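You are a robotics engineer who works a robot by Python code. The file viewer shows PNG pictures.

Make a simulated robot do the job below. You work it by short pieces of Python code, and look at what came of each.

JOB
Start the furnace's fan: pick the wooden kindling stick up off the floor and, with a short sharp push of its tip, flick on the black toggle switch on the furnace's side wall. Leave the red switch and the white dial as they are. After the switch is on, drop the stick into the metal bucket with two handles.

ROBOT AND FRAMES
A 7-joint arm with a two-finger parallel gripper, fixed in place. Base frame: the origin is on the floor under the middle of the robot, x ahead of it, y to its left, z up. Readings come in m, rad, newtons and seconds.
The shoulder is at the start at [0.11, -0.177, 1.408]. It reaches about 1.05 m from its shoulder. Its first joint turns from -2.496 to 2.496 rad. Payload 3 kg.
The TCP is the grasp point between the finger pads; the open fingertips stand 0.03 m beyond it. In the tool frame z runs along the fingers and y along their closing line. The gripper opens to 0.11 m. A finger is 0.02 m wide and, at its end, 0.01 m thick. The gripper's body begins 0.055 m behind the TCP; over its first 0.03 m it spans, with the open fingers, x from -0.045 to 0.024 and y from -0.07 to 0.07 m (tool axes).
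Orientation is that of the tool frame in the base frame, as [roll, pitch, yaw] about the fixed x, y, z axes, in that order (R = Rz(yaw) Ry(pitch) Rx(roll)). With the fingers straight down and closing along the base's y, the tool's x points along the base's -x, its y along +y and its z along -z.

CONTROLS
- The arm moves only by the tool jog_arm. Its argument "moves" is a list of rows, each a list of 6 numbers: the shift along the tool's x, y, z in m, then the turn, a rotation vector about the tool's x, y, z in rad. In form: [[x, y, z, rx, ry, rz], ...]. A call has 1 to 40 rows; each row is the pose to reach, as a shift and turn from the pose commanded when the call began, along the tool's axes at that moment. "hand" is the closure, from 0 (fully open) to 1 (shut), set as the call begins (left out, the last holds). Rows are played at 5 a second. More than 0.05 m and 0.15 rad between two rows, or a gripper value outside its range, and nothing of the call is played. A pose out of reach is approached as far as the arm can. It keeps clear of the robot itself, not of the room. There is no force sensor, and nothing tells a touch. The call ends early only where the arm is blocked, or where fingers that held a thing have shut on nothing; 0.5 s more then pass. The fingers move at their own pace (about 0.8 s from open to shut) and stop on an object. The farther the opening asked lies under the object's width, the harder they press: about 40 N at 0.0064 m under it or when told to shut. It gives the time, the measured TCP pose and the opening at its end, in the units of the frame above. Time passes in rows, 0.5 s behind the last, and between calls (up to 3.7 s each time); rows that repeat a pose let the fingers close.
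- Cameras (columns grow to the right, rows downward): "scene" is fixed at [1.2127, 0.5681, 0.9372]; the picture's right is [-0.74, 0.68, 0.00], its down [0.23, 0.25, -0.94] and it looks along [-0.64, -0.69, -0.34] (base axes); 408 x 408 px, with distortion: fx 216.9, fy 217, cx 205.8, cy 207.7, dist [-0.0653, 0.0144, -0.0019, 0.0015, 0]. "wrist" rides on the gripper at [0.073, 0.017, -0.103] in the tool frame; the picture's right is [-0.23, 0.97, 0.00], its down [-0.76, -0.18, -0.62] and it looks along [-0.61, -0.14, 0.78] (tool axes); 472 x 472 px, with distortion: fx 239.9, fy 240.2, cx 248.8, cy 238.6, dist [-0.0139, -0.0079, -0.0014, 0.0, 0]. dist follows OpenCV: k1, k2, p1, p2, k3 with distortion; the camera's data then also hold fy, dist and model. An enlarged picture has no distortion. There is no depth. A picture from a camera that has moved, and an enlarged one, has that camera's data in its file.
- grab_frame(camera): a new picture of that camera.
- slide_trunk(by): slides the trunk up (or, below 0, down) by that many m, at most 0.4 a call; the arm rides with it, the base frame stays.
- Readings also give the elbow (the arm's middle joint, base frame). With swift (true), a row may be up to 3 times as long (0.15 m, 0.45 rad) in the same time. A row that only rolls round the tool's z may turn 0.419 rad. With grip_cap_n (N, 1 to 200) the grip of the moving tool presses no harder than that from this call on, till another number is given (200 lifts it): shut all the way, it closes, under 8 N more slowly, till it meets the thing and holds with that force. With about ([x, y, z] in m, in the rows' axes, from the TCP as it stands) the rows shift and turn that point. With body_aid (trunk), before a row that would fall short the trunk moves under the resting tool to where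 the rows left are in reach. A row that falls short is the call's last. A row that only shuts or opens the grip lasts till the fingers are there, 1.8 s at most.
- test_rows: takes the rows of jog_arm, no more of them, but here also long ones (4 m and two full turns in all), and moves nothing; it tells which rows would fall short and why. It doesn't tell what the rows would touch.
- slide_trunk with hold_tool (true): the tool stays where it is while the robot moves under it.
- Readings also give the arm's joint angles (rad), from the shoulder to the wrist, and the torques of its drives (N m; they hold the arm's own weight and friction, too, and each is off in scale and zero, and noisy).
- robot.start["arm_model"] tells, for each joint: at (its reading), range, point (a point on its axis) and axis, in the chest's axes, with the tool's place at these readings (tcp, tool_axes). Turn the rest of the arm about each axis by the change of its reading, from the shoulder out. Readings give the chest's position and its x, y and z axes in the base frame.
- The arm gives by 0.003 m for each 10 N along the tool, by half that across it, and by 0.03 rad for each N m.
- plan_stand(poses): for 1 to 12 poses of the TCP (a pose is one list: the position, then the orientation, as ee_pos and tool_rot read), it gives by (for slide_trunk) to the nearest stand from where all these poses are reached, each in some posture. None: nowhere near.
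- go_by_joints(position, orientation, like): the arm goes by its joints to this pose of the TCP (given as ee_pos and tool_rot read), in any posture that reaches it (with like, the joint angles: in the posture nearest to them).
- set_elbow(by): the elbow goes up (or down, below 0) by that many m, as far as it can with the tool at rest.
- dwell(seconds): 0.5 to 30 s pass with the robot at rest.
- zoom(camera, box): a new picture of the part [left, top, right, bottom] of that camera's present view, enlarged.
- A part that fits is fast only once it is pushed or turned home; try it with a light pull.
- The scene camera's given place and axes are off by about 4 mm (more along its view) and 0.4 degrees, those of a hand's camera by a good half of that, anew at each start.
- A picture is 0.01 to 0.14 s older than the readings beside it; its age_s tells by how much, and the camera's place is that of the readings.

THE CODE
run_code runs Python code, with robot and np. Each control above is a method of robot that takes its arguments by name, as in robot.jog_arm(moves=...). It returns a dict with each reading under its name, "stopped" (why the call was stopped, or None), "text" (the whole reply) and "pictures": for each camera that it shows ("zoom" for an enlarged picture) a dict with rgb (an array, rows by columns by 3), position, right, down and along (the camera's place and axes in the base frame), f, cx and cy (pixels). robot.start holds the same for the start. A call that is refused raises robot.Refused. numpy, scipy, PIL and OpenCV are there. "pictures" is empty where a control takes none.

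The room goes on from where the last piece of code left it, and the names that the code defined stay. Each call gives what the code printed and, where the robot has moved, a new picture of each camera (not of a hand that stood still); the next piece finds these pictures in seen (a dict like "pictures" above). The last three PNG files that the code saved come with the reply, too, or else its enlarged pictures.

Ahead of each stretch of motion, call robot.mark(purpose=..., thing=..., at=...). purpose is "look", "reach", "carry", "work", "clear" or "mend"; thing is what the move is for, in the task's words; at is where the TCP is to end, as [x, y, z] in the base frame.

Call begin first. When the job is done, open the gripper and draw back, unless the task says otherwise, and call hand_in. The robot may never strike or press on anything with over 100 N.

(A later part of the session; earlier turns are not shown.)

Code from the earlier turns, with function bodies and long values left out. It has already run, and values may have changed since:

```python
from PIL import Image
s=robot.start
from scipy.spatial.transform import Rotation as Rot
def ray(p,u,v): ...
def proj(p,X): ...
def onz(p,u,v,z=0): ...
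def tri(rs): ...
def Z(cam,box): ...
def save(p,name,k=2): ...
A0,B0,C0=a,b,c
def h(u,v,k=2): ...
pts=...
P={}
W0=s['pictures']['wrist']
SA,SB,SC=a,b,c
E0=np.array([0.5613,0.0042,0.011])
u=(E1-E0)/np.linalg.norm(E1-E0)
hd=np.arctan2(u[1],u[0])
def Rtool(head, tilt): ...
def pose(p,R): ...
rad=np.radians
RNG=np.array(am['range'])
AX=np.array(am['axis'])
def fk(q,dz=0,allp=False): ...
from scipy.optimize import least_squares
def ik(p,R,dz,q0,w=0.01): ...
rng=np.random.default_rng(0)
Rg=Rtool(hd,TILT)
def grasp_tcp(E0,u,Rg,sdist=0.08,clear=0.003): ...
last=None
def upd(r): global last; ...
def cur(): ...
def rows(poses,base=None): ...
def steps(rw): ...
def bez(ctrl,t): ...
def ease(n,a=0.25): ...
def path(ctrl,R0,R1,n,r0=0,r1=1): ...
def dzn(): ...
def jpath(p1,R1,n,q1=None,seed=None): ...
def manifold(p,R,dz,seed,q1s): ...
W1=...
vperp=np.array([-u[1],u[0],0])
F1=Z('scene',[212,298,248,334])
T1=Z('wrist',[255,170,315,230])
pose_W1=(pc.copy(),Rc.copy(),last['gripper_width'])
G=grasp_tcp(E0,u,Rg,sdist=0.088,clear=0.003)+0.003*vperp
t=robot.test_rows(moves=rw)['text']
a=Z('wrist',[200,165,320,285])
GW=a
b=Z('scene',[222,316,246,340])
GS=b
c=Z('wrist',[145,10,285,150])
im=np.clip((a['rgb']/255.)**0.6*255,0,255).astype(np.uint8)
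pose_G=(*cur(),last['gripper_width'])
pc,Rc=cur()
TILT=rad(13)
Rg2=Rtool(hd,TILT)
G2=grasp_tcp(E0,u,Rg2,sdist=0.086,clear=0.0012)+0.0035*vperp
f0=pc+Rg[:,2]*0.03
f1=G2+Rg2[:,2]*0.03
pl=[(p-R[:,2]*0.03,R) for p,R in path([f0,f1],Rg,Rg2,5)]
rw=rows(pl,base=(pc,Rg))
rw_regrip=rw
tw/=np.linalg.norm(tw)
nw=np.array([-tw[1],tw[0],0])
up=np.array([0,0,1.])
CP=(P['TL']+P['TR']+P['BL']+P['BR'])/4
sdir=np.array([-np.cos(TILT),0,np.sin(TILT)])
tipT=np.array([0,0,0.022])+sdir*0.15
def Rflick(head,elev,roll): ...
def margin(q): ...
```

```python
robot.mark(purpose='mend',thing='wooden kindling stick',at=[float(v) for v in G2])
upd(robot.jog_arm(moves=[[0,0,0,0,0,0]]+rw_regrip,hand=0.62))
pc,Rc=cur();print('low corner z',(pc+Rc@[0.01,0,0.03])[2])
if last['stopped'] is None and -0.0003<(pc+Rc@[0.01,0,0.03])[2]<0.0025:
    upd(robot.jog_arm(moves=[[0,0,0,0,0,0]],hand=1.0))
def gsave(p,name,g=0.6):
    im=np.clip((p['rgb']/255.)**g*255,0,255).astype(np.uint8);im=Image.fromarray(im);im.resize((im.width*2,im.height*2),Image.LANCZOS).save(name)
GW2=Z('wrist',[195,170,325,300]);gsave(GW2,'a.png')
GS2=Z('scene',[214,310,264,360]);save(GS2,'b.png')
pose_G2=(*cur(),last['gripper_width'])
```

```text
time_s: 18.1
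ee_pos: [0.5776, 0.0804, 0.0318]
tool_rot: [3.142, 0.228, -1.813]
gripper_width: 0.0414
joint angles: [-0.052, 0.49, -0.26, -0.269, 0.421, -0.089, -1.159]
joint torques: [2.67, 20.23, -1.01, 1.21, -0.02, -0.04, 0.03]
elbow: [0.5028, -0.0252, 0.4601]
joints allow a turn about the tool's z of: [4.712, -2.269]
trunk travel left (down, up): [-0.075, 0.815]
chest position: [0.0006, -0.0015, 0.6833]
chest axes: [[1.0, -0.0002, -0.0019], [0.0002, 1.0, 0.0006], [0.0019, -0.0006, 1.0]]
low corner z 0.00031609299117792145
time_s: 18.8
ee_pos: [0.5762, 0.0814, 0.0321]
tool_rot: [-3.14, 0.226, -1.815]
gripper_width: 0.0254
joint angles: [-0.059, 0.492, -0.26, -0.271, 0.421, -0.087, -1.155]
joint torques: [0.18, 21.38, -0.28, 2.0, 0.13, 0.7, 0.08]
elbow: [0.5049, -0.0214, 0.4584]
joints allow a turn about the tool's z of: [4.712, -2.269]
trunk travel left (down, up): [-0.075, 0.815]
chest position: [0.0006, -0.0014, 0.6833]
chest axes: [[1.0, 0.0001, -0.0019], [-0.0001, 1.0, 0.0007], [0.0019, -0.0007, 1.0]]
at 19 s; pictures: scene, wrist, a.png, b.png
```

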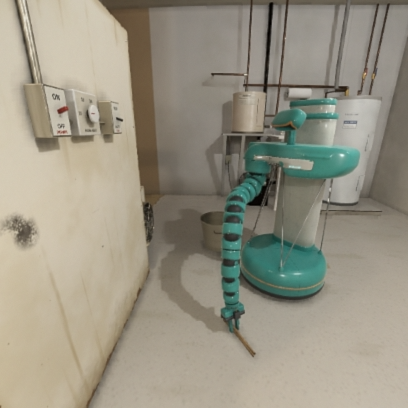

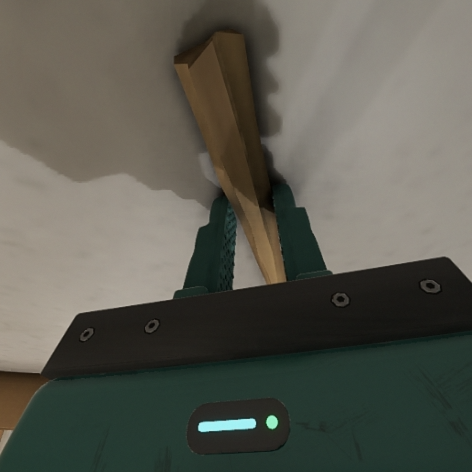

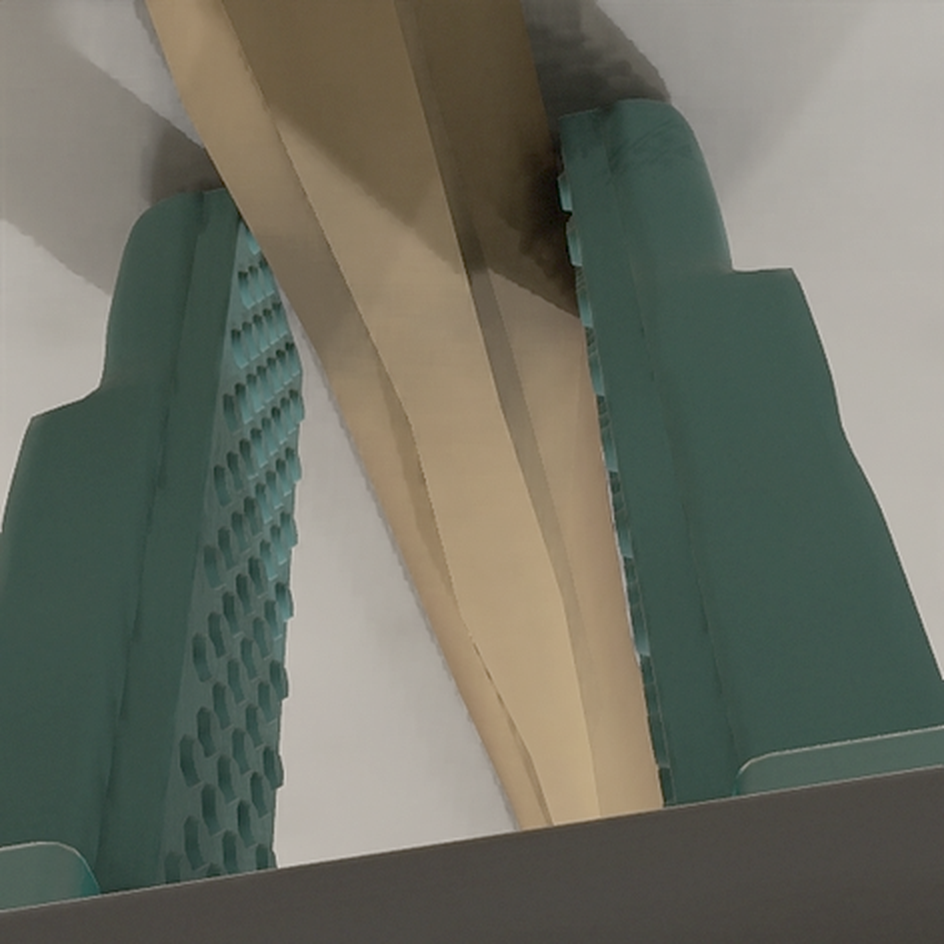

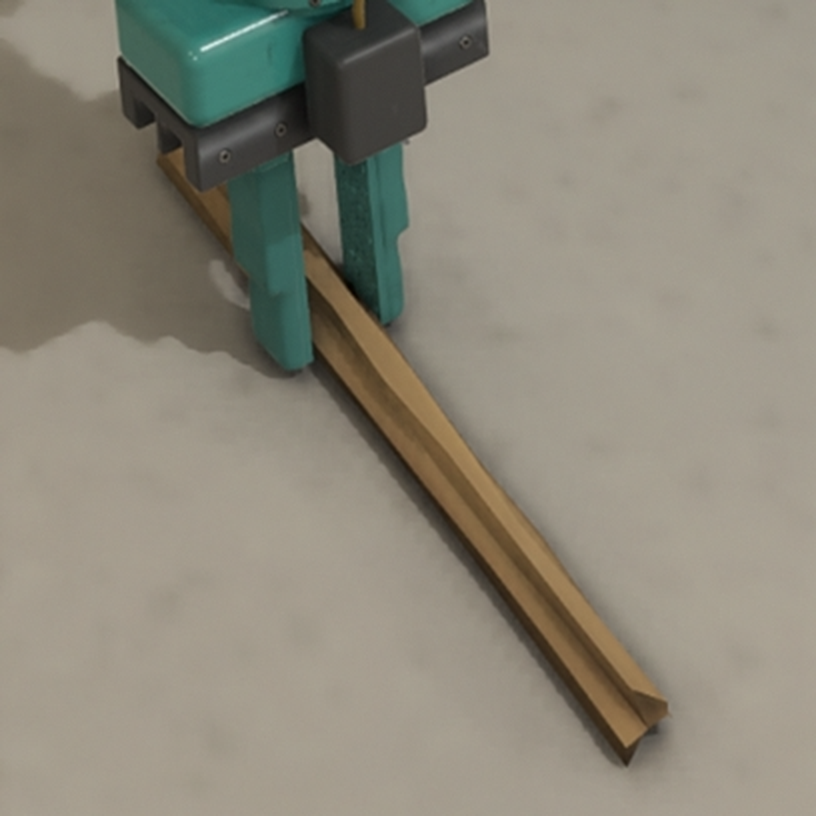

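```python
TP2=Z('scene',[244,344,262,362]);gsave(TP2,'a.png',0.8)
RE2=Z('wrist',[160,10,270,120]);gsave(RE2,'b.png')
WG2=robot.grab_frame(camera='wrist')['pictures']['wrist']
pc,Rc=cur()
for rise in (0.64,0.70,0.76):
  for head,elev,roll in [(-45,12,0),(-45,12,50),(-45,12,65),(-55,12,65),(-38,12,65)]:
    R=Rflick(head,elev,roll);dn=np.array([0,0,rise])
    pA=CP+nw*0.05-up*0.06-R@tipT-dn; pB=CP+nw*0.012-up*0.04-R@tipT-dn; pC=CP+nw*0.03+up*0.02-R@tipT-dn; pD=CP+nw*0.08+up*0.02-R@tipT-dn
    pl=path([pc,[0.70,0.0,pc[2]+0.06],pA],Rg2,R,22)+[(pB,R),(pC,R),(pD,R)]
    print(rise,head,elev,roll,robot.test_rows(moves=rows(pl))['text'])
```

```text
0.64 -45 12 0 every row is in reach
0.64 -45 12 50 would fall short: row 12, 13, 14, 15, 16, 17, 18, 19, 20, 21, 22, 23, 24, 25 (row 12: joint 3, 4 at its end (1 is at the shoulder); short by 0.013 m and 0.07 rad; another posture of the arm reaches the last pose; with body_aid the robot looks for a place from which the rows are in reach)
0.64 -45 12 65 would fall short: row 14, 15, 16, 17, 18, 19, 20, 21, 22, 23, 24, 25 (row 14: joint 3, 4 at its end (1 is at the shoulder); short by 0.011 m and 0.052 rad; another posture of the arm reaches the last pose; with body_aid the robot looks for a place from which the rows are in reach)
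0.64 -55 12 65 would fall short: row 13, 14, 15, 16, 17, 18, 19, 20, 21, 22, 23, 24, 25 (row 13: joint 3, 4 at its end (1 is at the shoulder); short by 0.009 m and 0.052 rad; another posture of the arm reaches the last pose; with body_aid the robot looks for a place from which the rows are in reach)
0.64 -38 12 65 would fall short: row 17 (row 17: the arm would meet the robot's body; short by 0.021 m and 0.105 rad; another posture of the arm reaches the last pose; with body_aid the robot looks for a place from which the rows are in reach)
0.7 -45 12 0 every row is in reach
0.7 -45 12 50 would fall short: row 14, 15, 16, 17, 18, 19, 20, 21, 22, 23, 24, 25 (row 14: joint 3, 4 at its end (1 is at the shoulder); short by 0.011 m and 0.052 rad; another posture of the arm reaches the last pose; with body_aid the robot looks for a place from which the rows are in reach)
0.7 -45 12 65 would fall short: row 18, 19, 20, 21, 22, 23, 24, 25 (row 18: joint 3, 4 at its end (1 is at the shoulder); short by 0.021 m and 0.122 rad; another posture of the arm reaches the last pose; with body_aid the robot looks for a place from which the rows are in reach)
0.7 -55 12 65 would fall short: row 16, 17, 18, 19, 20, 21, 22, 23, 24, 25 (row 16: joint 3, 4 at its end (1 is at the shoulder); short by 0.011 m and 0.07 rad; another posture of the arm reaches the last pose; with body_aid the robot looks for a place from which the rows are in reach)
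0.7 -38 12 65 would fall short: row 25 (row 25: the arm would meet the robot's body; short by 0.017 m and 0.0 rad; another posture of the arm reaches the last pose; with body_aid the robot looks for a place from which the rows are in reach)
0.76 -45 12 0 every row is in reach
0.76 -45 12 50 would fall short: row 18, 19, 20, 21, 22, 23, 24, 25 (row 18: joint 3, 4 at its end (1 is at the shoulder); short by 0.019 m and 0.122 rad; another posture of the arm reaches the last pose; with body_aid the robot looks for a place from which the rows are in reach)
0.76 -45 12 65 would fall short: row 24, 25 (row 24: joint 1, 3 at its end (1 is at the shoulder); short by 0.017 m and 0.0 rad; another posture of the arm reaches the last pose; with body_aid the robot looks for a place from which the rows are in reach)
0.76 -55 12 65 would fall short: row 24, 25 (row 24: joint 3 at its end (1 is at the shoulder); short by 0.038 m and 0.0 rad; another posture of the arm reaches the last pose; with body_aid the robot looks for a place from which the rows are in reach)
0.76 -38 12 65 every row is in reach
at 19 s; pictures: scene, wrist, a.png, b.png
```

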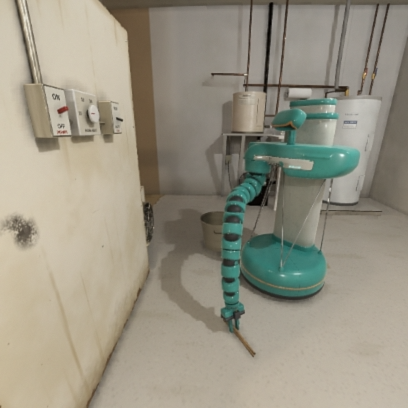

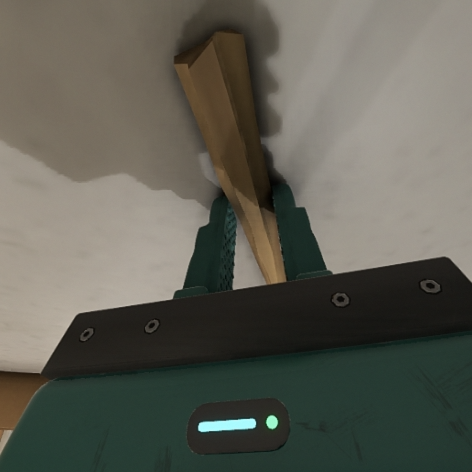

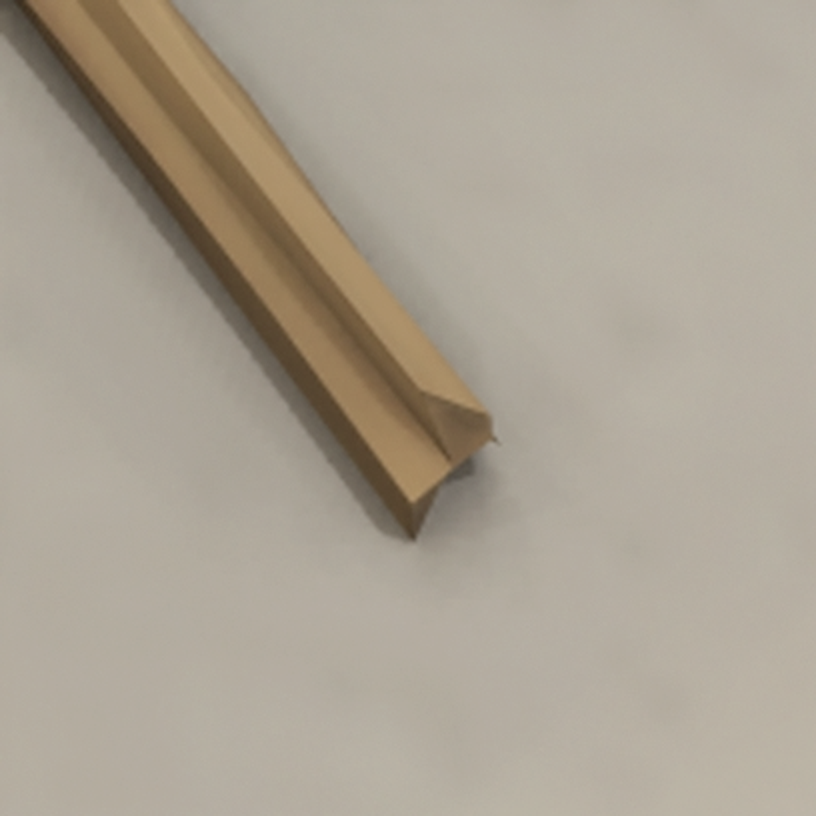

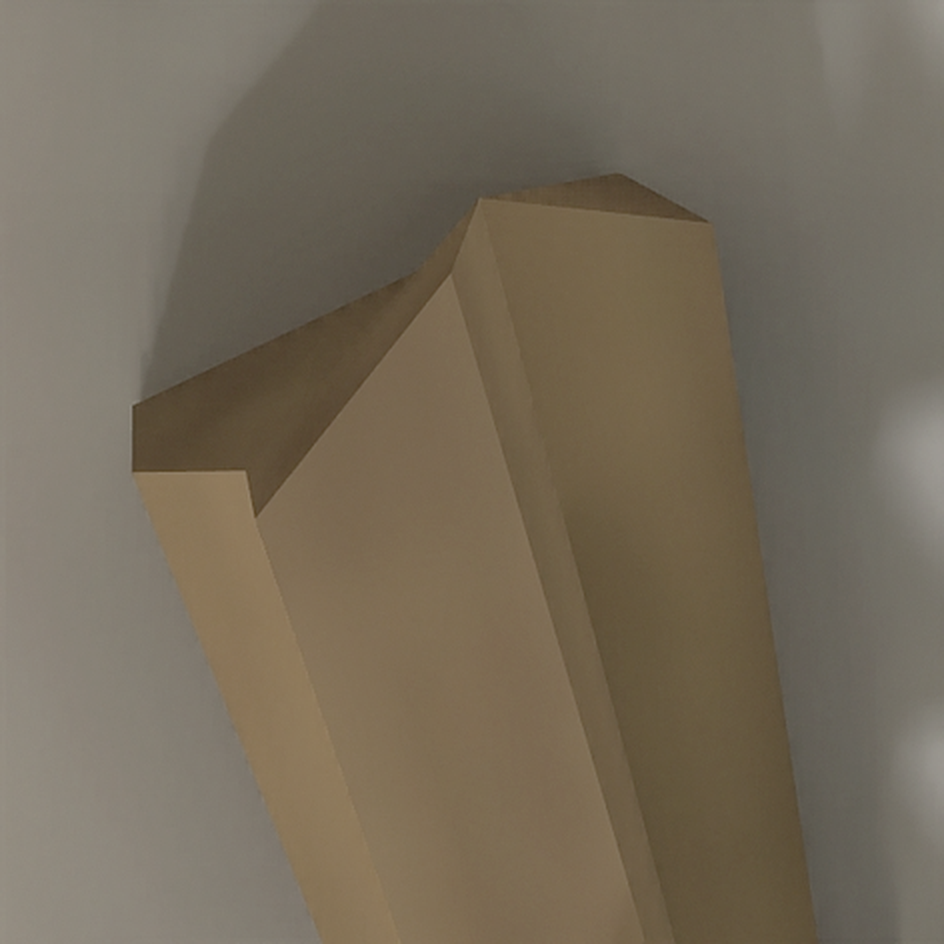

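```python
print(fk(np.array(last['joint angles']),dzn()),cur())
print(fk(np.array([0.613,0.396,-0.515,-0.204,0.475,-0.087,-1.438]),dzn()))
pose_0=(np.array(s['ee_pos']),Rot.from_euler('xyz',s['tool_rot']).as_matrix(),s['gripper_width'])
def adj(p,d):
    q=dict(p);M=np.column_stack([p['right'],p['down'],p['along']])
    q['position']=np.array(p['position'])+M@d[:3];M2=M@Rot.from_rotvec(d[3:]).as_matrix()
    q['right'],q['down'],q['along']=M2.T;return q
obs=[] # (cam, pic, uv, point name or fixed xyz)
for k,(ua,ub) in pts.items():
    obs+= [('s',A0,h(*ua),k),('w',B0,h(*ub),k)]
for nm,cam,ua,uc in [('k1',SA,(268,158),(88,595)),('k2',SA,(240,200),(116,673)),('k3',SA,(211,245),(113,727)),('k4',SA,(313,188),(106,540)),
  ('tL',SB,(461,593),(1294,722)),('tTN',SB,(470,497),(1276,667)),('tTF',SB,(526,518),(1316,620)),('tR',SB,(535,544),(1308,599))]:
    obs+=[('s',cam,h(*ua),nm),('w',SC,h(*uc,3),nm)]
for nm,uv in [('tL',(374,690)),('tTN',(479,747)),('tTF',(568,774)),('tR',(597,634))]: obs.append(('w',T1,h(*uv),nm))
def fc(ps,sx,sy): return ps[0]+ps[1]@np.array([0.01*sx,ps[2]/2*sy,0.03])
obs+=[('w',GW,h(225,241),fc(pose_G,1,-1)),('w',GW,h(563,170),fc(pose_G,1,1)),('w',GW,h(289,435),fc(pose_G,-1,-1)),
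('w',W1,h(578,611,3),fc(pose_W1,1,-1)),('w',W1,h(607,683,3),fc(pose_W1,-1,-1)),('w',W1,h(937,535,3),fc(pose_W1,1,1)),
('w',W0,h(327,418),fc(pose_0,1,-1)),('w',W0,h(353,466),fc(pose_0,-1,-1)),('w',W0,h(692,343),fc(pose_0,1,1)),
('s',F1,h(345,690),fc(pose_W1,-1,-1)),('s',F1,h(580,530),fc(pose_W1,1,1)),('s',F1,h(626,551),fc(pose_W1,-1,1)),
('s',GS,h(395,518),fc(pose_G,-1,-1)),('s',GS,h(529,449),fc(pose_G,-1,1)),('s',GS2,h(313,360),fc(pose_G2,-1,-1)),('s',GS2,h(384,326),fc(pose_G2,-1,1))]
def BA(obs,verbose=True):
    names=sorted({o[3] for o in obs if isinstance(o[3],str)})
    X0=[tri([ray(o[1],*o[2]) for o in obs if isinstance(o[3],str) and o[3]==n])[0] for n in names]
    def res(x,raw=False):
        r=[]
        for c,p,uv,n in obs:
            q=adj(p,x[:6] if c=='s' else x[6:12]);X=x[12+3*names.index(n):15+3*names.index(n)] if isinstance(n,str) else n
            dep=(X-q['position'])@q['along'];e=(proj(q,X)-uv)/q['f']*dep
            r+=list(e if raw else e/(0.0003+0.0008*dep))
        if raw: return np.array(r).reshape(-1,2)
        return np.r_[r,x[:3]/[0.003,0.003,0.005],x[3:6]/0.005,x[6:9]/0.002,x[9:12]/0.003]
    r=least_squares(res,np.r_[np.zeros(12),np.ravel(X0)],x_scale=0.001)
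    if verbose: print('ds',r.x[:6],'dw',r.x[6:12],'cost',r.cost);print(np.round(res(r.x,True)*1000,1).tolist())
    return r.x[:6],r.x[6:12],{n:r.x[12+3*i:15+3*i] for i,n in enumerate(names)}
ds,dw,PP=BA(obs)
for k,v in PP.items():print(k,v)
```

```text
(array([0.5169, 0.0749, 0.208 ]), array([[-0.2337, -0.9708,  0.0548],
       [-0.9463,  0.2401,  0.2164],
       [-0.2232, -0.0013, -0.9748]])) (array([0.5762, 0.0814, 0.0321]), array([[-0.2356, -0.9702,  0.0557],
       [-0.9457,  0.2421,  0.217 ],
       [-0.2241, -0.0016, -0.9746]]))
(array([0.5342, 0.0266, 0.1905]), array([[-0.2054, -0.9697,  0.1327],
       [-0.831 ,  0.2444,  0.4997],
       [-0.517 , -0.0077, -0.856 ]]))
ds [ 0.0012  0.0016  0.0031 -0.0024  0.0001 -0.002 ] dw [-0.0046 -0.0016  0.0019  0.0039  0.0053  0.002 ] cost 41.44456539194929
[[0.1, 0.1], [0.0, 0.1], [0.3, 0.3], [-0.0, 0.1], [0.2, 0.1], [-0.0, 0.1], [-0.0, -0.0], [0.0, -0.0], [-0.4, -0.3], [0.0, -0.2], [-0.1, -0.1], [0.0, -0.1], [-0.2, 0.0], [0.1, -0.1], [-0.4, 0.0], [0.1, -0.2], [-0.6, 0.0], [0.2, -0.3], [-0.4, 0.0], [0.1, -0.2], [-0.1, -0.1], [0.2, 0.2], [-0.3, 0.2], [-0.0, -0.1], [-0.2, -0.4], [0.5, 0.2], [0.1, 0.1], [-0.2, 0.1], [0.1, -0.0], [0.0, 0.0], [0.0, -0.1], [0.0, 0.0], [0.9, -0.7], [-0.5, -0.4], [1.2, 0.7], [0.2, -0.1], [1.1, 1.0], [-0.4, 0.0], [-0.9, -0.2], [-0.8, 0.5], [-1.3, -0.7], [1.5, 0.7], [-0.7, 0.8], [0.1, 1.2], [1.4, -1.8], [-0.7, -0.7], [1.1, -0.0], [-0.8, 0.1]]
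BL [ 0.8806 -0.3209  0.9247]
BR [ 0.8315 -0.3698  0.9248]
TL [ 0.8806 -0.3203  1.0344]
TR [ 0.8313 -0.3693  1.0347]
k1 [0.5521 0.0051 0.0159]
k2 [0.5638 0.0081 0.0157]
k3 [0.5702 0.0062 0.0069]
k4 [0.5444 0.0106 0.0067]
rootTL [ 0.8588 -0.341   0.9836]
tL [0.6224 0.2339 0.0072]
tR [0.6052 0.2375 0.0064]
tTF [0.6095 0.2372 0.0172]
tTN [0.614  0.2286 0.017 ]
tip [ 0.8393 -0.3287  0.971 ]
at 19 s; pictures: none, as the robot has not moved
```

```python
def setwall(PP):
    global tw,nw,CP
    tw=((PP['TL']-PP['TR'])+(PP['BL']-PP['BR']));tw[2]=0;tw/=np.linalg.norm(tw);nw=np.array([-tw[1],tw[0],0]);CP=(PP['TL']+PP['TR']+PP['BL']+PP['BR'])/4
setwall(PP)
def wf(X): d=np.array(X)-CP; return np.array([d@tw,d@nw,d[2]])*1000
print('toggle tip in wall frame',wf(PP['tip']),wf(PP['rootTL']))
q=adj(TP2,ds);V={}
for nm,uv,z in [('tL',(413,502),PP['tL'][2]),('tTN',(419,389),PP['tTN'][2]),('tTF',(488,414),PP['tTF'][2]),('tR',(500,444),PP['tR'][2]),('tB',(414,540),0.0003)]:
    X=onz(q,*h(*uv),z);V[nm]=pose_G2[1].T@(X-pose_G2[0]);print(nm,X,V[nm])
tipT=V['tTF'].copy();tipT[1]=(V['tTF'][1]+V['tTN'][1])/2;print(tipT)
for rise in (0.3,0.4,0.5,0.6):
  for head,elev,roll in [(-45,12,0),(-45,20,0)]:
    R=Rflick(head,elev,roll);dn=np.array([0,0,rise])
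    T=lambda n_,z_:CP+nw*n_+up*z_-R@tipT-dn
    pl=path([pc,[0.74,0.0,pc[2]+0.08],T(0.05,-0.06)],Rg2,R,22)+[(T(*a),R) for a in [(0.01,-0.05),(0.03,0.02),(0.08,0.03),(0.08,0.09),(0.12,0.09)]]
    print(rise,head,elev,roll,robot.test_rows(moves=rows(pl))['text'])
```

```text
toggle tip in wall frame [-0.2812 23.4358 -8.6846] [4.8676 0.9203 3.9572]
tL [0.6225 0.2343 0.0072] [-0.1499 -0.0079  0.0601]
tTN [0.6143 0.2286 0.017 ] [-0.1447 -0.0013  0.0488]
tTF [0.61   0.2377 0.0172] [-0.1524  0.0051  0.0504]
tR [0.6054 0.2376 0.0064] [-0.1489  0.0096  0.0606]
tB [0.6226 0.2352 0.0003] [-0.1493 -0.0078  0.067 ]
[-0.1524  0.0019  0.0504]
0.3 -45 12 0 would fall short: row 17, 18, 19, 20, 21, 22, 23, 24, 25, 26, 27 (row 17: joint 3, 6 at its end (1 is at the shoulder); short by 0.038 m and 0.122 rad; the last pose is in reach with the trunk moved by 0.3 m; with body_aid the robot looks for a place from which the rows are in reach)
0.3 -45 20 0 would fall short: row 19, 20, 21, 22, 23, 24, 25, 26, 27 (row 19: joint 3, 6 at its end (1 is at the shoulder); short by 0.005 m and 0.017 rad; another posture of the arm reaches the last pose; with body_aid the robot looks for a place from which the rows are in reach)
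0.4 -45 12 0 would fall short: row 20, 21, 22, 23, 24, 25, 26, 27 (row 20: joint 3, 6 at its end (1 is at the shoulder); short by 0.02 m and 0.07 rad; the last pose is in reach with the trunk moved by 0.2 m; with body_aid the robot looks for a place from which the rows are in reach)
0.4 -45 20 0 would fall short: row 24, 25, 26, 27 (row 24: joint 3, 6 at its end (1 is at the shoulder); short by 0.026 m and 0.0 rad; the last pose is in reach with the trunk moved by 0.1 m; with body_aid the robot looks for a place from which the rows are in reach)
0.5 -45 12 0 would fall short: row 24, 25, 26, 27 (row 24: joint 3, 6 at its end (1 is at the shoulder); short by 0.015 m and 0.0 rad; the last pose is in reach with the trunk moved by 0.1 m; with body_aid the robot looks for a place from which the rows are in reach)
0.5 -45 20 0 every row is in reach
0.6 -45 12 0 every row is in reach
0.6 -45 20 0 every row is in reach
at 19 s; pictures: scene, wrist
```

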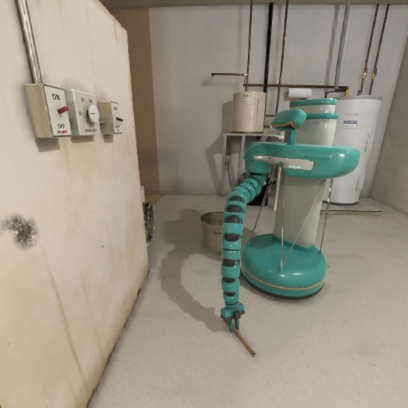

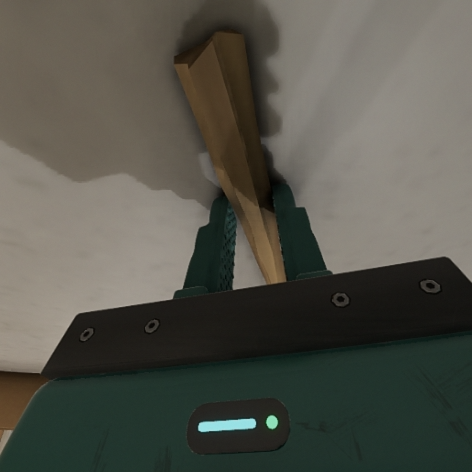

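```python
HEAD=np.degrees(np.arctan2(-nw[1],-nw[0]));RF=Rflick(HEAD,16,0)
def TCPfor(t_,n_,z_,R=None):
    R=RF if R is None else R
    return CP+tw*t_+nw*n_+up*z_-R@tipT
A=TCPfor(0,0.045,-0.05)
robot.mark(purpose='carry',thing='wooden kindling stick',at=[float(v) for v in A])
upd(robot.slide_trunk(by=0.4))
if last['stopped'] is None and last['gripper_width']>0.02:
    upd(robot.slide_trunk(by=0.22))
RE3=Z('wrist',[160,10,270,120]);gsave(RE3,'a.png')
pc,Rc=cur()
pl=path([pc,[0.66,-0.08,0.86],A],Rc,RF,22,0,0.95)
rw=rows(pl);print(steps(rw),robot.test_rows(moves=rw+rows([(TCPfor(*a),RF) for a in [(0,0.01,-0.05),(0,0.03,0.02),(0,0.08,0.05)]]))['text'])
print(np.array([wf(p+R@tipT) for p,R in pl]).round(0))
```

```text
time_s: 23.9
ee_pos: [0.5787, 0.0812, 0.4315]
tool_rot: [-3.14, 0.226, -1.814]
gripper_width: 0.0249
joint angles: [-0.08, 0.496, -0.246, -0.274, 0.459, -0.086, -1.194]
joint torques: [0.7, 23.79, -1.06, 2.61, 0.3, 0.17, 0.05]
elbow: [0.5014, -0.0198, 0.8615]
trunk travel left (down, up): [-0.475, 0.415]
chest position: [0.002, 0.0003, 1.0816]
chest axes: [[1.0, 0.0, -0.002], [0.0, 1.0, 0.0007], [0.002, -0.0007, 1.0]]
time_s: 26.8
ee_pos: [0.5779, 0.0795, 0.6503]
tool_rot: [-3.14, 0.226, -1.814]
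gripper_width: 0.0249
joint angles: [-0.079, 0.494, -0.246, -0.272, 0.447, -0.086, -1.185]
joint torques: [0.52, 23.99, -1.8, 2.94, 0.39, 0.13, -0.03]
elbow: [0.5012, -0.021, 1.0751]
trunk travel left (down, up): [-0.695, 0.195]
chest position: [0.0024, -0.0006, 1.3019]
chest axes: [[1.0, 0.0, -0.0021], [0.0, 1.0, 0.0007], [0.0021, -0.0007, 1.0]]
(np.float64(0.022475218305889305), np.float64(0.12429556997067552)) every row is in reach
[[ 239.  577. -342.]
 [ 241.  564. -334.]
 [ 244.  543. -322.]
 [ 246.  516. -306.]
 [ 246.  484. -288.]
 [ 244.  449. -269.]
 [ 239.  415. -250.]
 [ 232.  380. -231.]
 [ 222.  346. -212.]
 [ 209.  312. -194.]
 [ 194.  279. -176.]
 [ 177.  247. -158.]
 [ 158.  216. -141.]
 [ 137.  186. -124.]
 [ 114.  158. -109.]
 [  89.  132.  -94.]
 [  64.  108.  -80.]
 [  38.   86.  -69.]
 [  16.   69.  -60.]
 [   4.   56.  -54.]
 [   1.   48.  -51.]
 [  -0.   45.  -50.]]
at 27 s; pictures: scene, wrist, a.png
```

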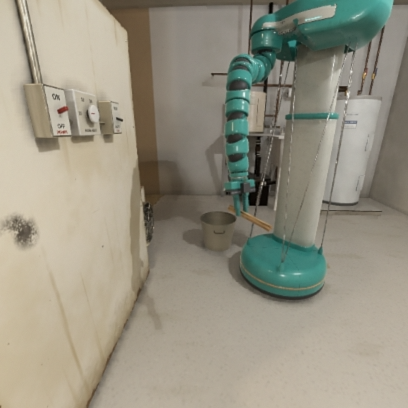

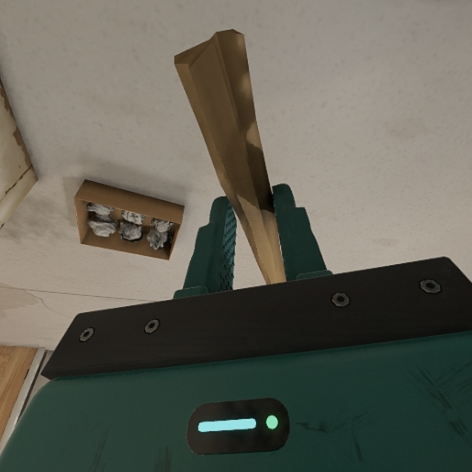

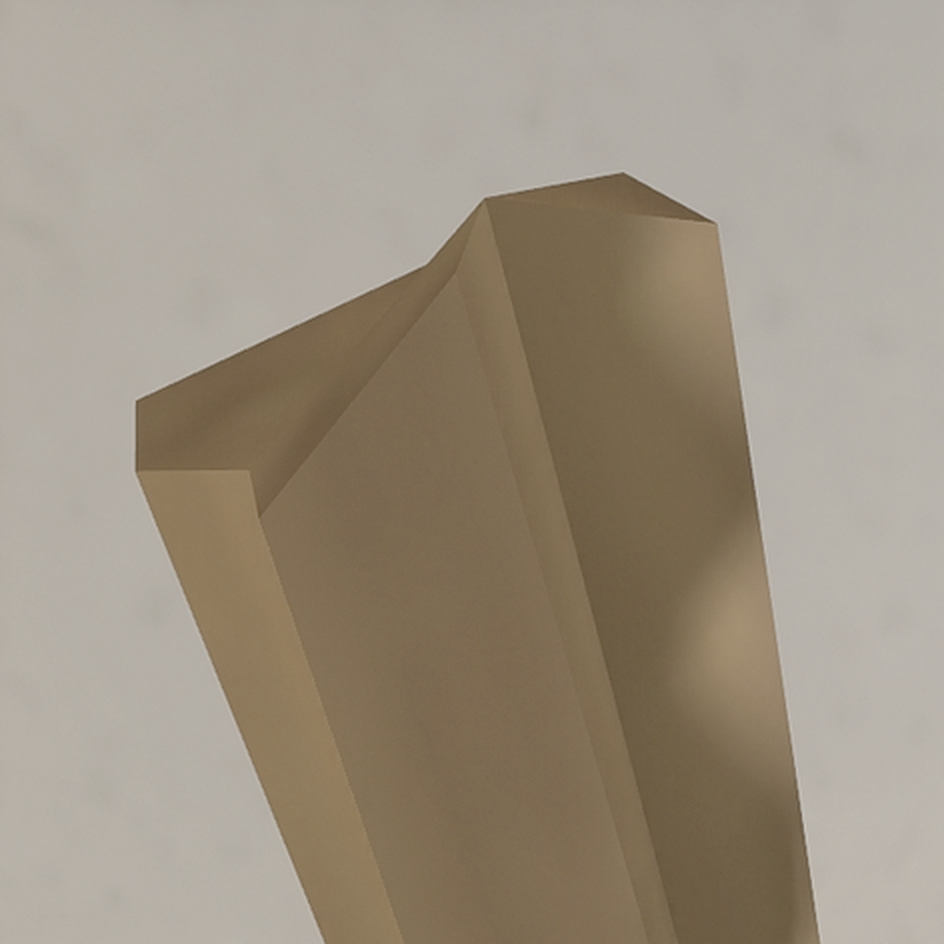

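```python
L1=Z('scene',[222,190,274,242]);save(L1,'a.png');pose_L=(*cur(),last['gripper_width'])
A=TCPfor(0,0.03,-0.05)
pl=path([pc,[0.66,-0.08,0.86],A],Rc,RF,22,0,0.97)
rw=rows(pl);t=robot.test_rows(moves=rw)['text'];print(t)
if t.startswith('every'):
    robot.mark(purpose='carry',thing='wooden kindling stick',at=[float(v) for v in A])
    upd(robot.jog_arm(moves=rw))
    pose_A=(*cur(),last['gripper_width']);print(pose(A,RF),wf(pose_A[0]+pose_A[1]@tipT))
    A1=Z('scene',[98,92,178,172]);save(A1,'b.png',3)
    A2=Z('scene',[106,108,138,140]);save(A2,'c.png',2)
```

```text
every row is in reach
time_s: 37.1
ee_pos: [0.7205, -0.2122, 0.9014]
tool_rot: [3.135, 0.505, 2.355]
gripper_width: 0.0249
joint angles: [0.248, 0.204, -0.421, 0.375, -1.082, -0.565, 0.506]
joint torques: [0.02, 23.76, -6.97, 3.36, -0.81, 0.52, 0.13]
elbow: [0.4373, -0.076, 1.0377]
joints allow a turn about the tool's z of: [2.443, -3.491]
trunk travel left (down, up): [-0.695, 0.195]
chest position: [0.0032, -0.0015, 1.3026]
chest axes: [[1.0, 0.0, -0.0018], [0.0, 1.0, 0.0011], [0.0018, -0.0011, 1.0]]
[0.7222380765203272, -0.21336506412882875, 0.8998248845264739, -3.1415926535897927, 0.5061454830783556, 2.3538514826882335] [  0.1032  32.027  -48.5937]
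at 37 s; pictures: scene, wrist, a.png, b.png, c.png
```

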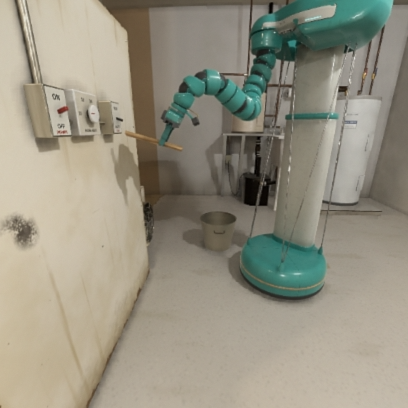

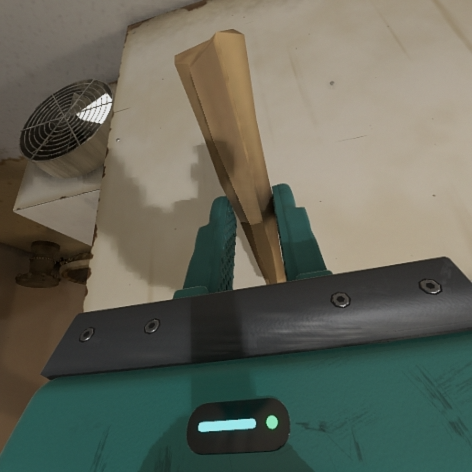

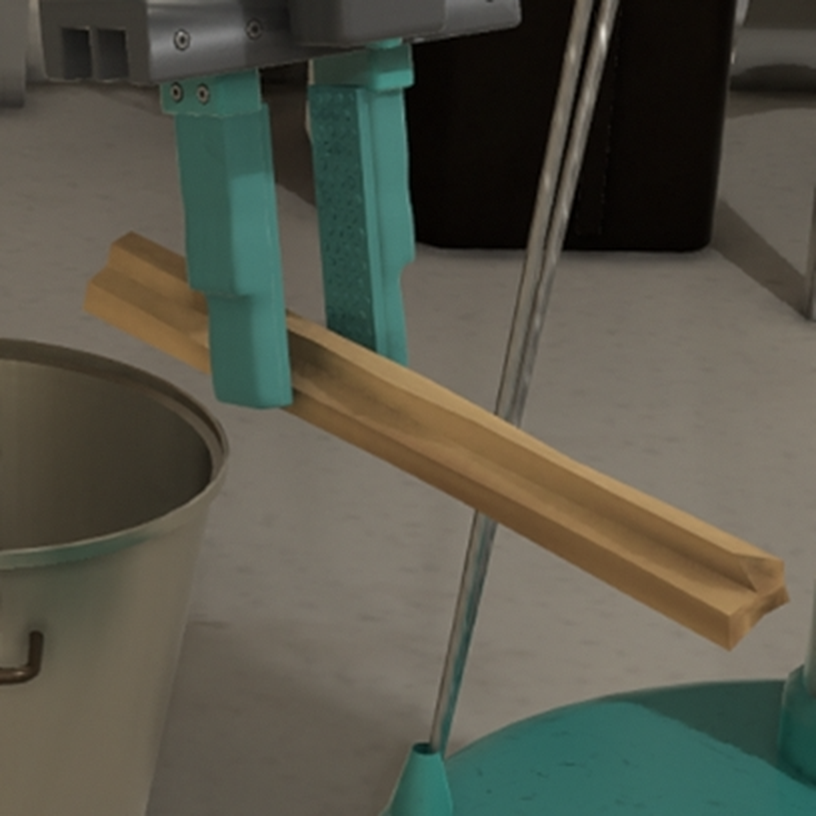

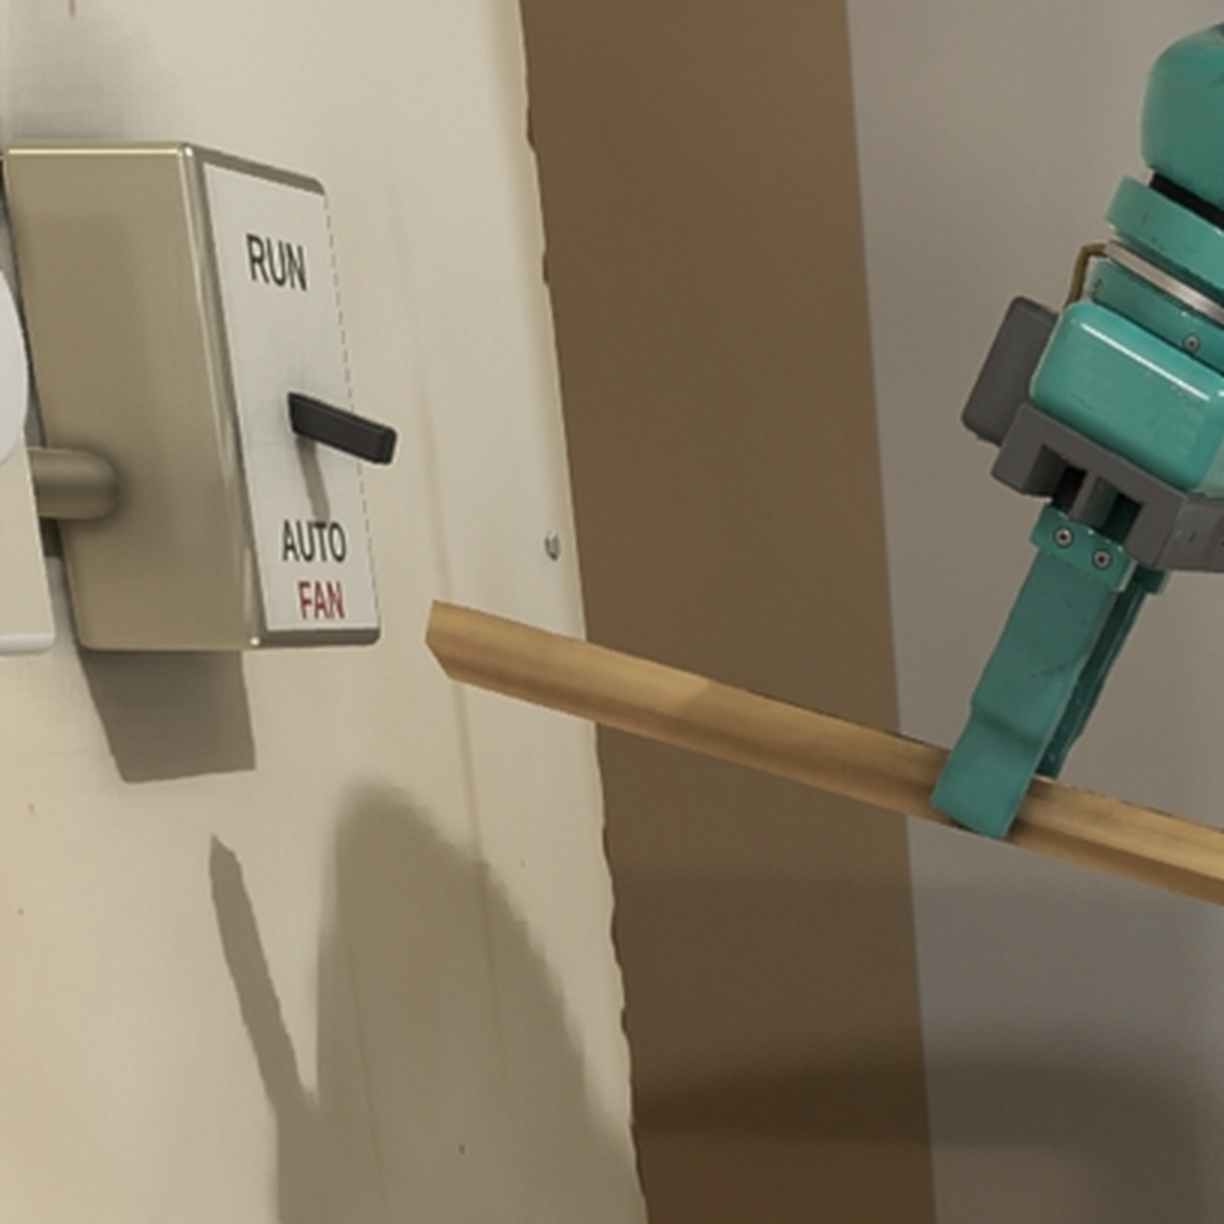

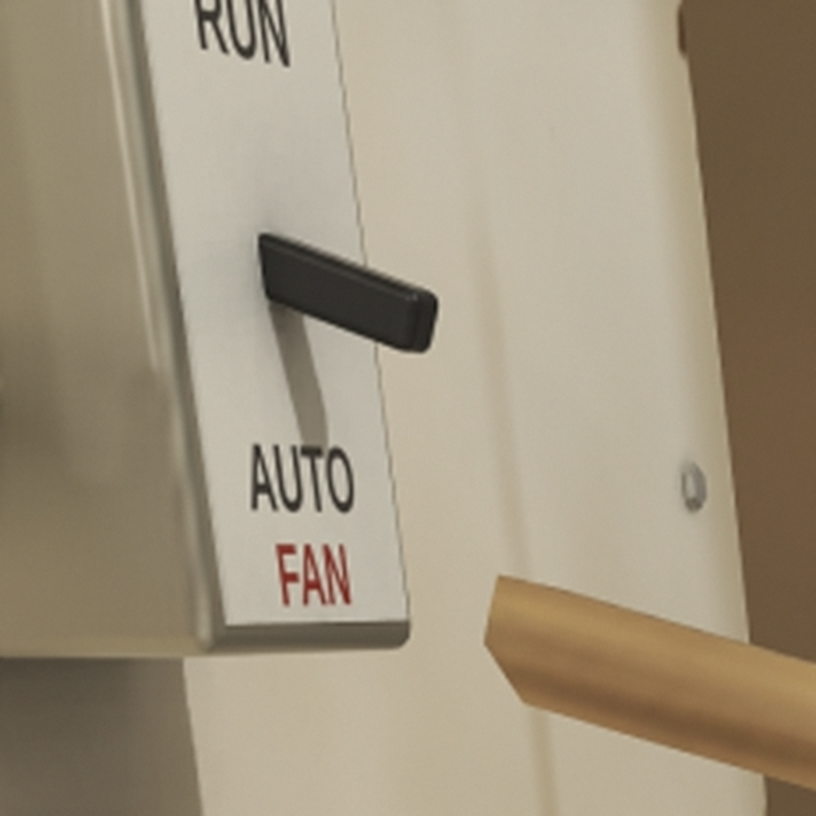

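```python
WA=robot.grab_frame(camera='wrist')['pictures']['wrist']
for nm,uv in [('tTF',(499,576)),('tR',(484,640))]:
    X=pose_A[0]+pose_A[1]@V[nm];print(nm,wf(X),proj(adj(A2,ds),X)*2+.5,uv)
for nm,uv in [('tTF',(782,561)),('tR',(790,601)),('tL',(730,619)),('tTN',(738,556)),('tB',(730,650))]:
    X=pose_L[0]+pose_L[1]@V[nm];print(nm,proj(adj(L1,ds),X)*2+.5,uv)
M1=Z('wrist',[312,63,352,103]);M2=Z('wrist',[99,119,139,159]);M3=Z('scene',[93,236,113,256]);M4=Z('wrist',[108,7,148,47]);M5=Z('scene',[138,260,158,280])
def crop(p,cx,cy,r=20): return np.array(Image.fromarray(p['rgb'][cy-r:cy+r,cx-r:cx+r]).resize((472,472),Image.BICUBIC))
def pad(p):
    o=np.zeros((472,472,3),np.uint8);a=p['rgb'];o[:a.shape[0],:a.shape[1]]=a;return o
im=np.vstack([np.hstack([pad(M1),pad(M3),crop(W0,203,188)]),np.hstack([pad(M2),pad(A2),crop(W0,45,105)]),np.hstack([pad(M4),pad(M5),crop(W0,112,82)])])
Image.fromarray(im).save('a.png')
```

```text
tTF [  3.2908  32.0409 -48.5753] [496.6409 581.2473] (499, 576)
tR [  7.831   30.2048 -59.2039] [482.7479 650.3441] (484, 640)
tTF [778.1325 561.2966] (782, 561)
tR [784.334 601.144] (790, 601)
tL [726.5548 616.3487] (730, 619)
tTN [728.8902 554.427 ] (738, 556)
tB [726.7557 647.5068] (730, 650)
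at 37 s; pictures: a.png
```

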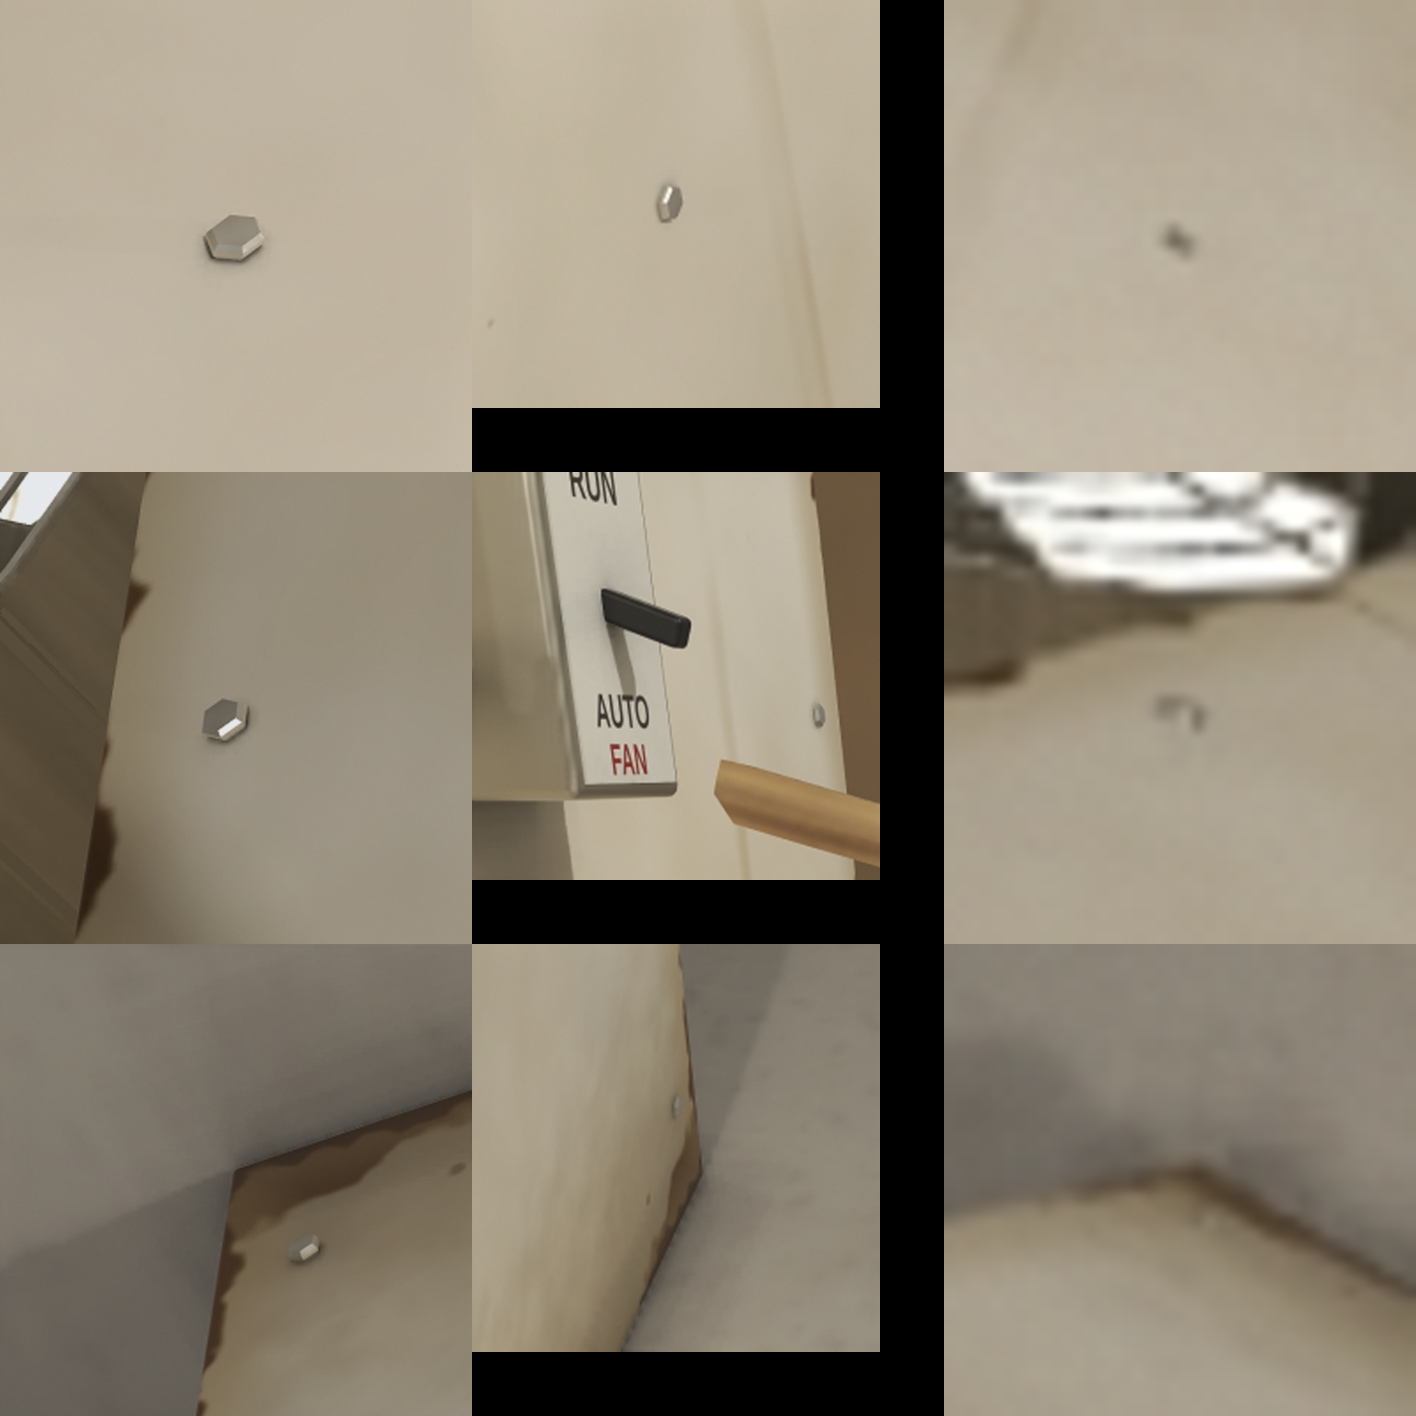

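```python
def cr(cx,cy,x,y): return (cx-20+(x+0.5)*40/472-0.5,cy-20+(y+0.5)*40/472-0.5)
obs2=obs+[('w',M1,(234,237),'sc1'),('s',M3,(670-472,203),'sc1'),('w',W0,cr(203,188,1180-944,242),'sc1'),
('w',M2,(225,720-472),'sc2'),('s',A2,(818.5-472,715-472),'sc2'),('w',W0,cr(45,105,1180-944,715-472),'sc2'),
('w',M4,(304,1248-944),'sc3'),('s',M5,(676-472,1106-944),'sc3'),('w',M4,(235,1169-944),'cn'),('s',M5,(703-472,1176-944),'cn')]
ds2,dw2,PP2=BA(obs2)
for k in ('tip','sc1','sc2','sc3','cn','TL','BR'):print(k,PP2[k],wf(PP2[k]))
CPold=CP.copy();setwall(PP2);print(CP-CPold)
o,d=ray(adj(A2,ds2),*h(499,576));Xk=pose_A[0]+pose_A[1]@V['tTF'];X=o+d*((Xk-o)@tw)/(d@tw);print('tip vertex seen',wf(X),'kin',wf(Xk))
for nm,uv,t_ in [('low outer near',(411,351),0.0035),('up outer near',(420,290),0.0035),('low root near',(266,300),0.0035),('up root',(259,233),0.0035),('low outer far',(428,349),-0.0035),('up outer far',(439,296),-0.0035)]:
    o,d=ray(adj(A2,ds2),*h(*uv));X=o+d*((CP+tw*t_-o)@tw)/(d@tw);print(nm,wf(X))
```

```text
ds [ 0.0419  0.03   -0.003   0.0258  0.0109  0.0803] dw [-0.0018 -0.002   0.0306  0.0249 -0.0215  0.0457] cost 16718.60141427058
[[-3.6, -3.3], [-0.1, -1.6], [-7.5, -5.9], [-0.0, -2.6], [-15.0, -8.0], [0.4, -5.6], [-12.0, -7.2], [0.3, -5.4], [-15.2, -9.2], [0.3, -5.7], [-10.1, -7.0], [0.1, -4.1], [3.8, -0.8], [-1.1, 1.7], [3.5, -0.8], [-1.0, 1.7], [3.8, -0.8], [-1.1, 1.8], [4.3, -1.0], [-1.2, 1.9], [3.9, 2.8], [-6.6, 1.3], [3.0, 3.4], [-6.4, 1.4], [3.2, 2.8], [-5.7, 2.0], [4.3, 2.8], [-6.6, 2.1], [0.6, 1.0], [0.9, 1.0], [0.9, 0.9], [0.8, 1.0], [-2.1, -2.5], [1.2, -4.5], [0.1, 1.8], [-6.5, 0.2], [-3.6, 4.0], [5.9, -6.2], [-10.5, 1.7], [-8.2, 5.0], [8.9, -8.7], [-4.1, -1.5], [-7.2, -5.2], [-6.6, -6.1], [-1.1, -5.3], [-3.6, -5.9], [-0.6, -3.0], [-2.9, -4.7], [-2.7, -9.3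], [-12.9, -9.1], [-5.5, 6.6], [1.6, 31.7], [95.0, 79.5], [29.0, -20.0], [-0.9, -1.2], [-6.1, -0.9], [-0.6, -0.7], [-3.9, -0.5]]
tip [ 0.8014 -0.2617  1.0027] [20.0757 97.5789 23.0249]
sc1 [ 0.9788 -0.2571  0.5348] [ 149.0905  -24.2369 -444.8888]
sc2 [ 0.673  -0.2342  0.8896] [-51.5051 207.6797 -90.0329]
sc3 [ 0.6774 -0.5221  0.156 ] [-251.5027    0.5532 -823.6163]
cn [ 0.6615 -0.5379  0.1043] [-273.9332    0.5528 -875.3596]
TL [ 0.8309 -0.2482  1.0604] [50.5355 86.4105 80.708 ]
BR [ 0.7961 -0.3007  0.9594] [-11.1009  73.7146 -20.3029]
[-0.0419  0.0716  0.03  ]
tip vertex seen [-12.2436  31.1933 -54.629 ] kin [-12.2436 -49.886  -78.6231]
low outer near [  3.5     31.0968 -21.46  ]
up outer near [  3.5     34.415  -12.8132]
low root near [  3.5      8.7016 -12.2081]
up root [ 3.5     9.6564 -2.5263]
low outer far [ -3.5     30.4907 -20.7412]
up outer far [ -3.5     33.915  -13.2083]
at 37 s; pictures: none, as the robot has not moved
```

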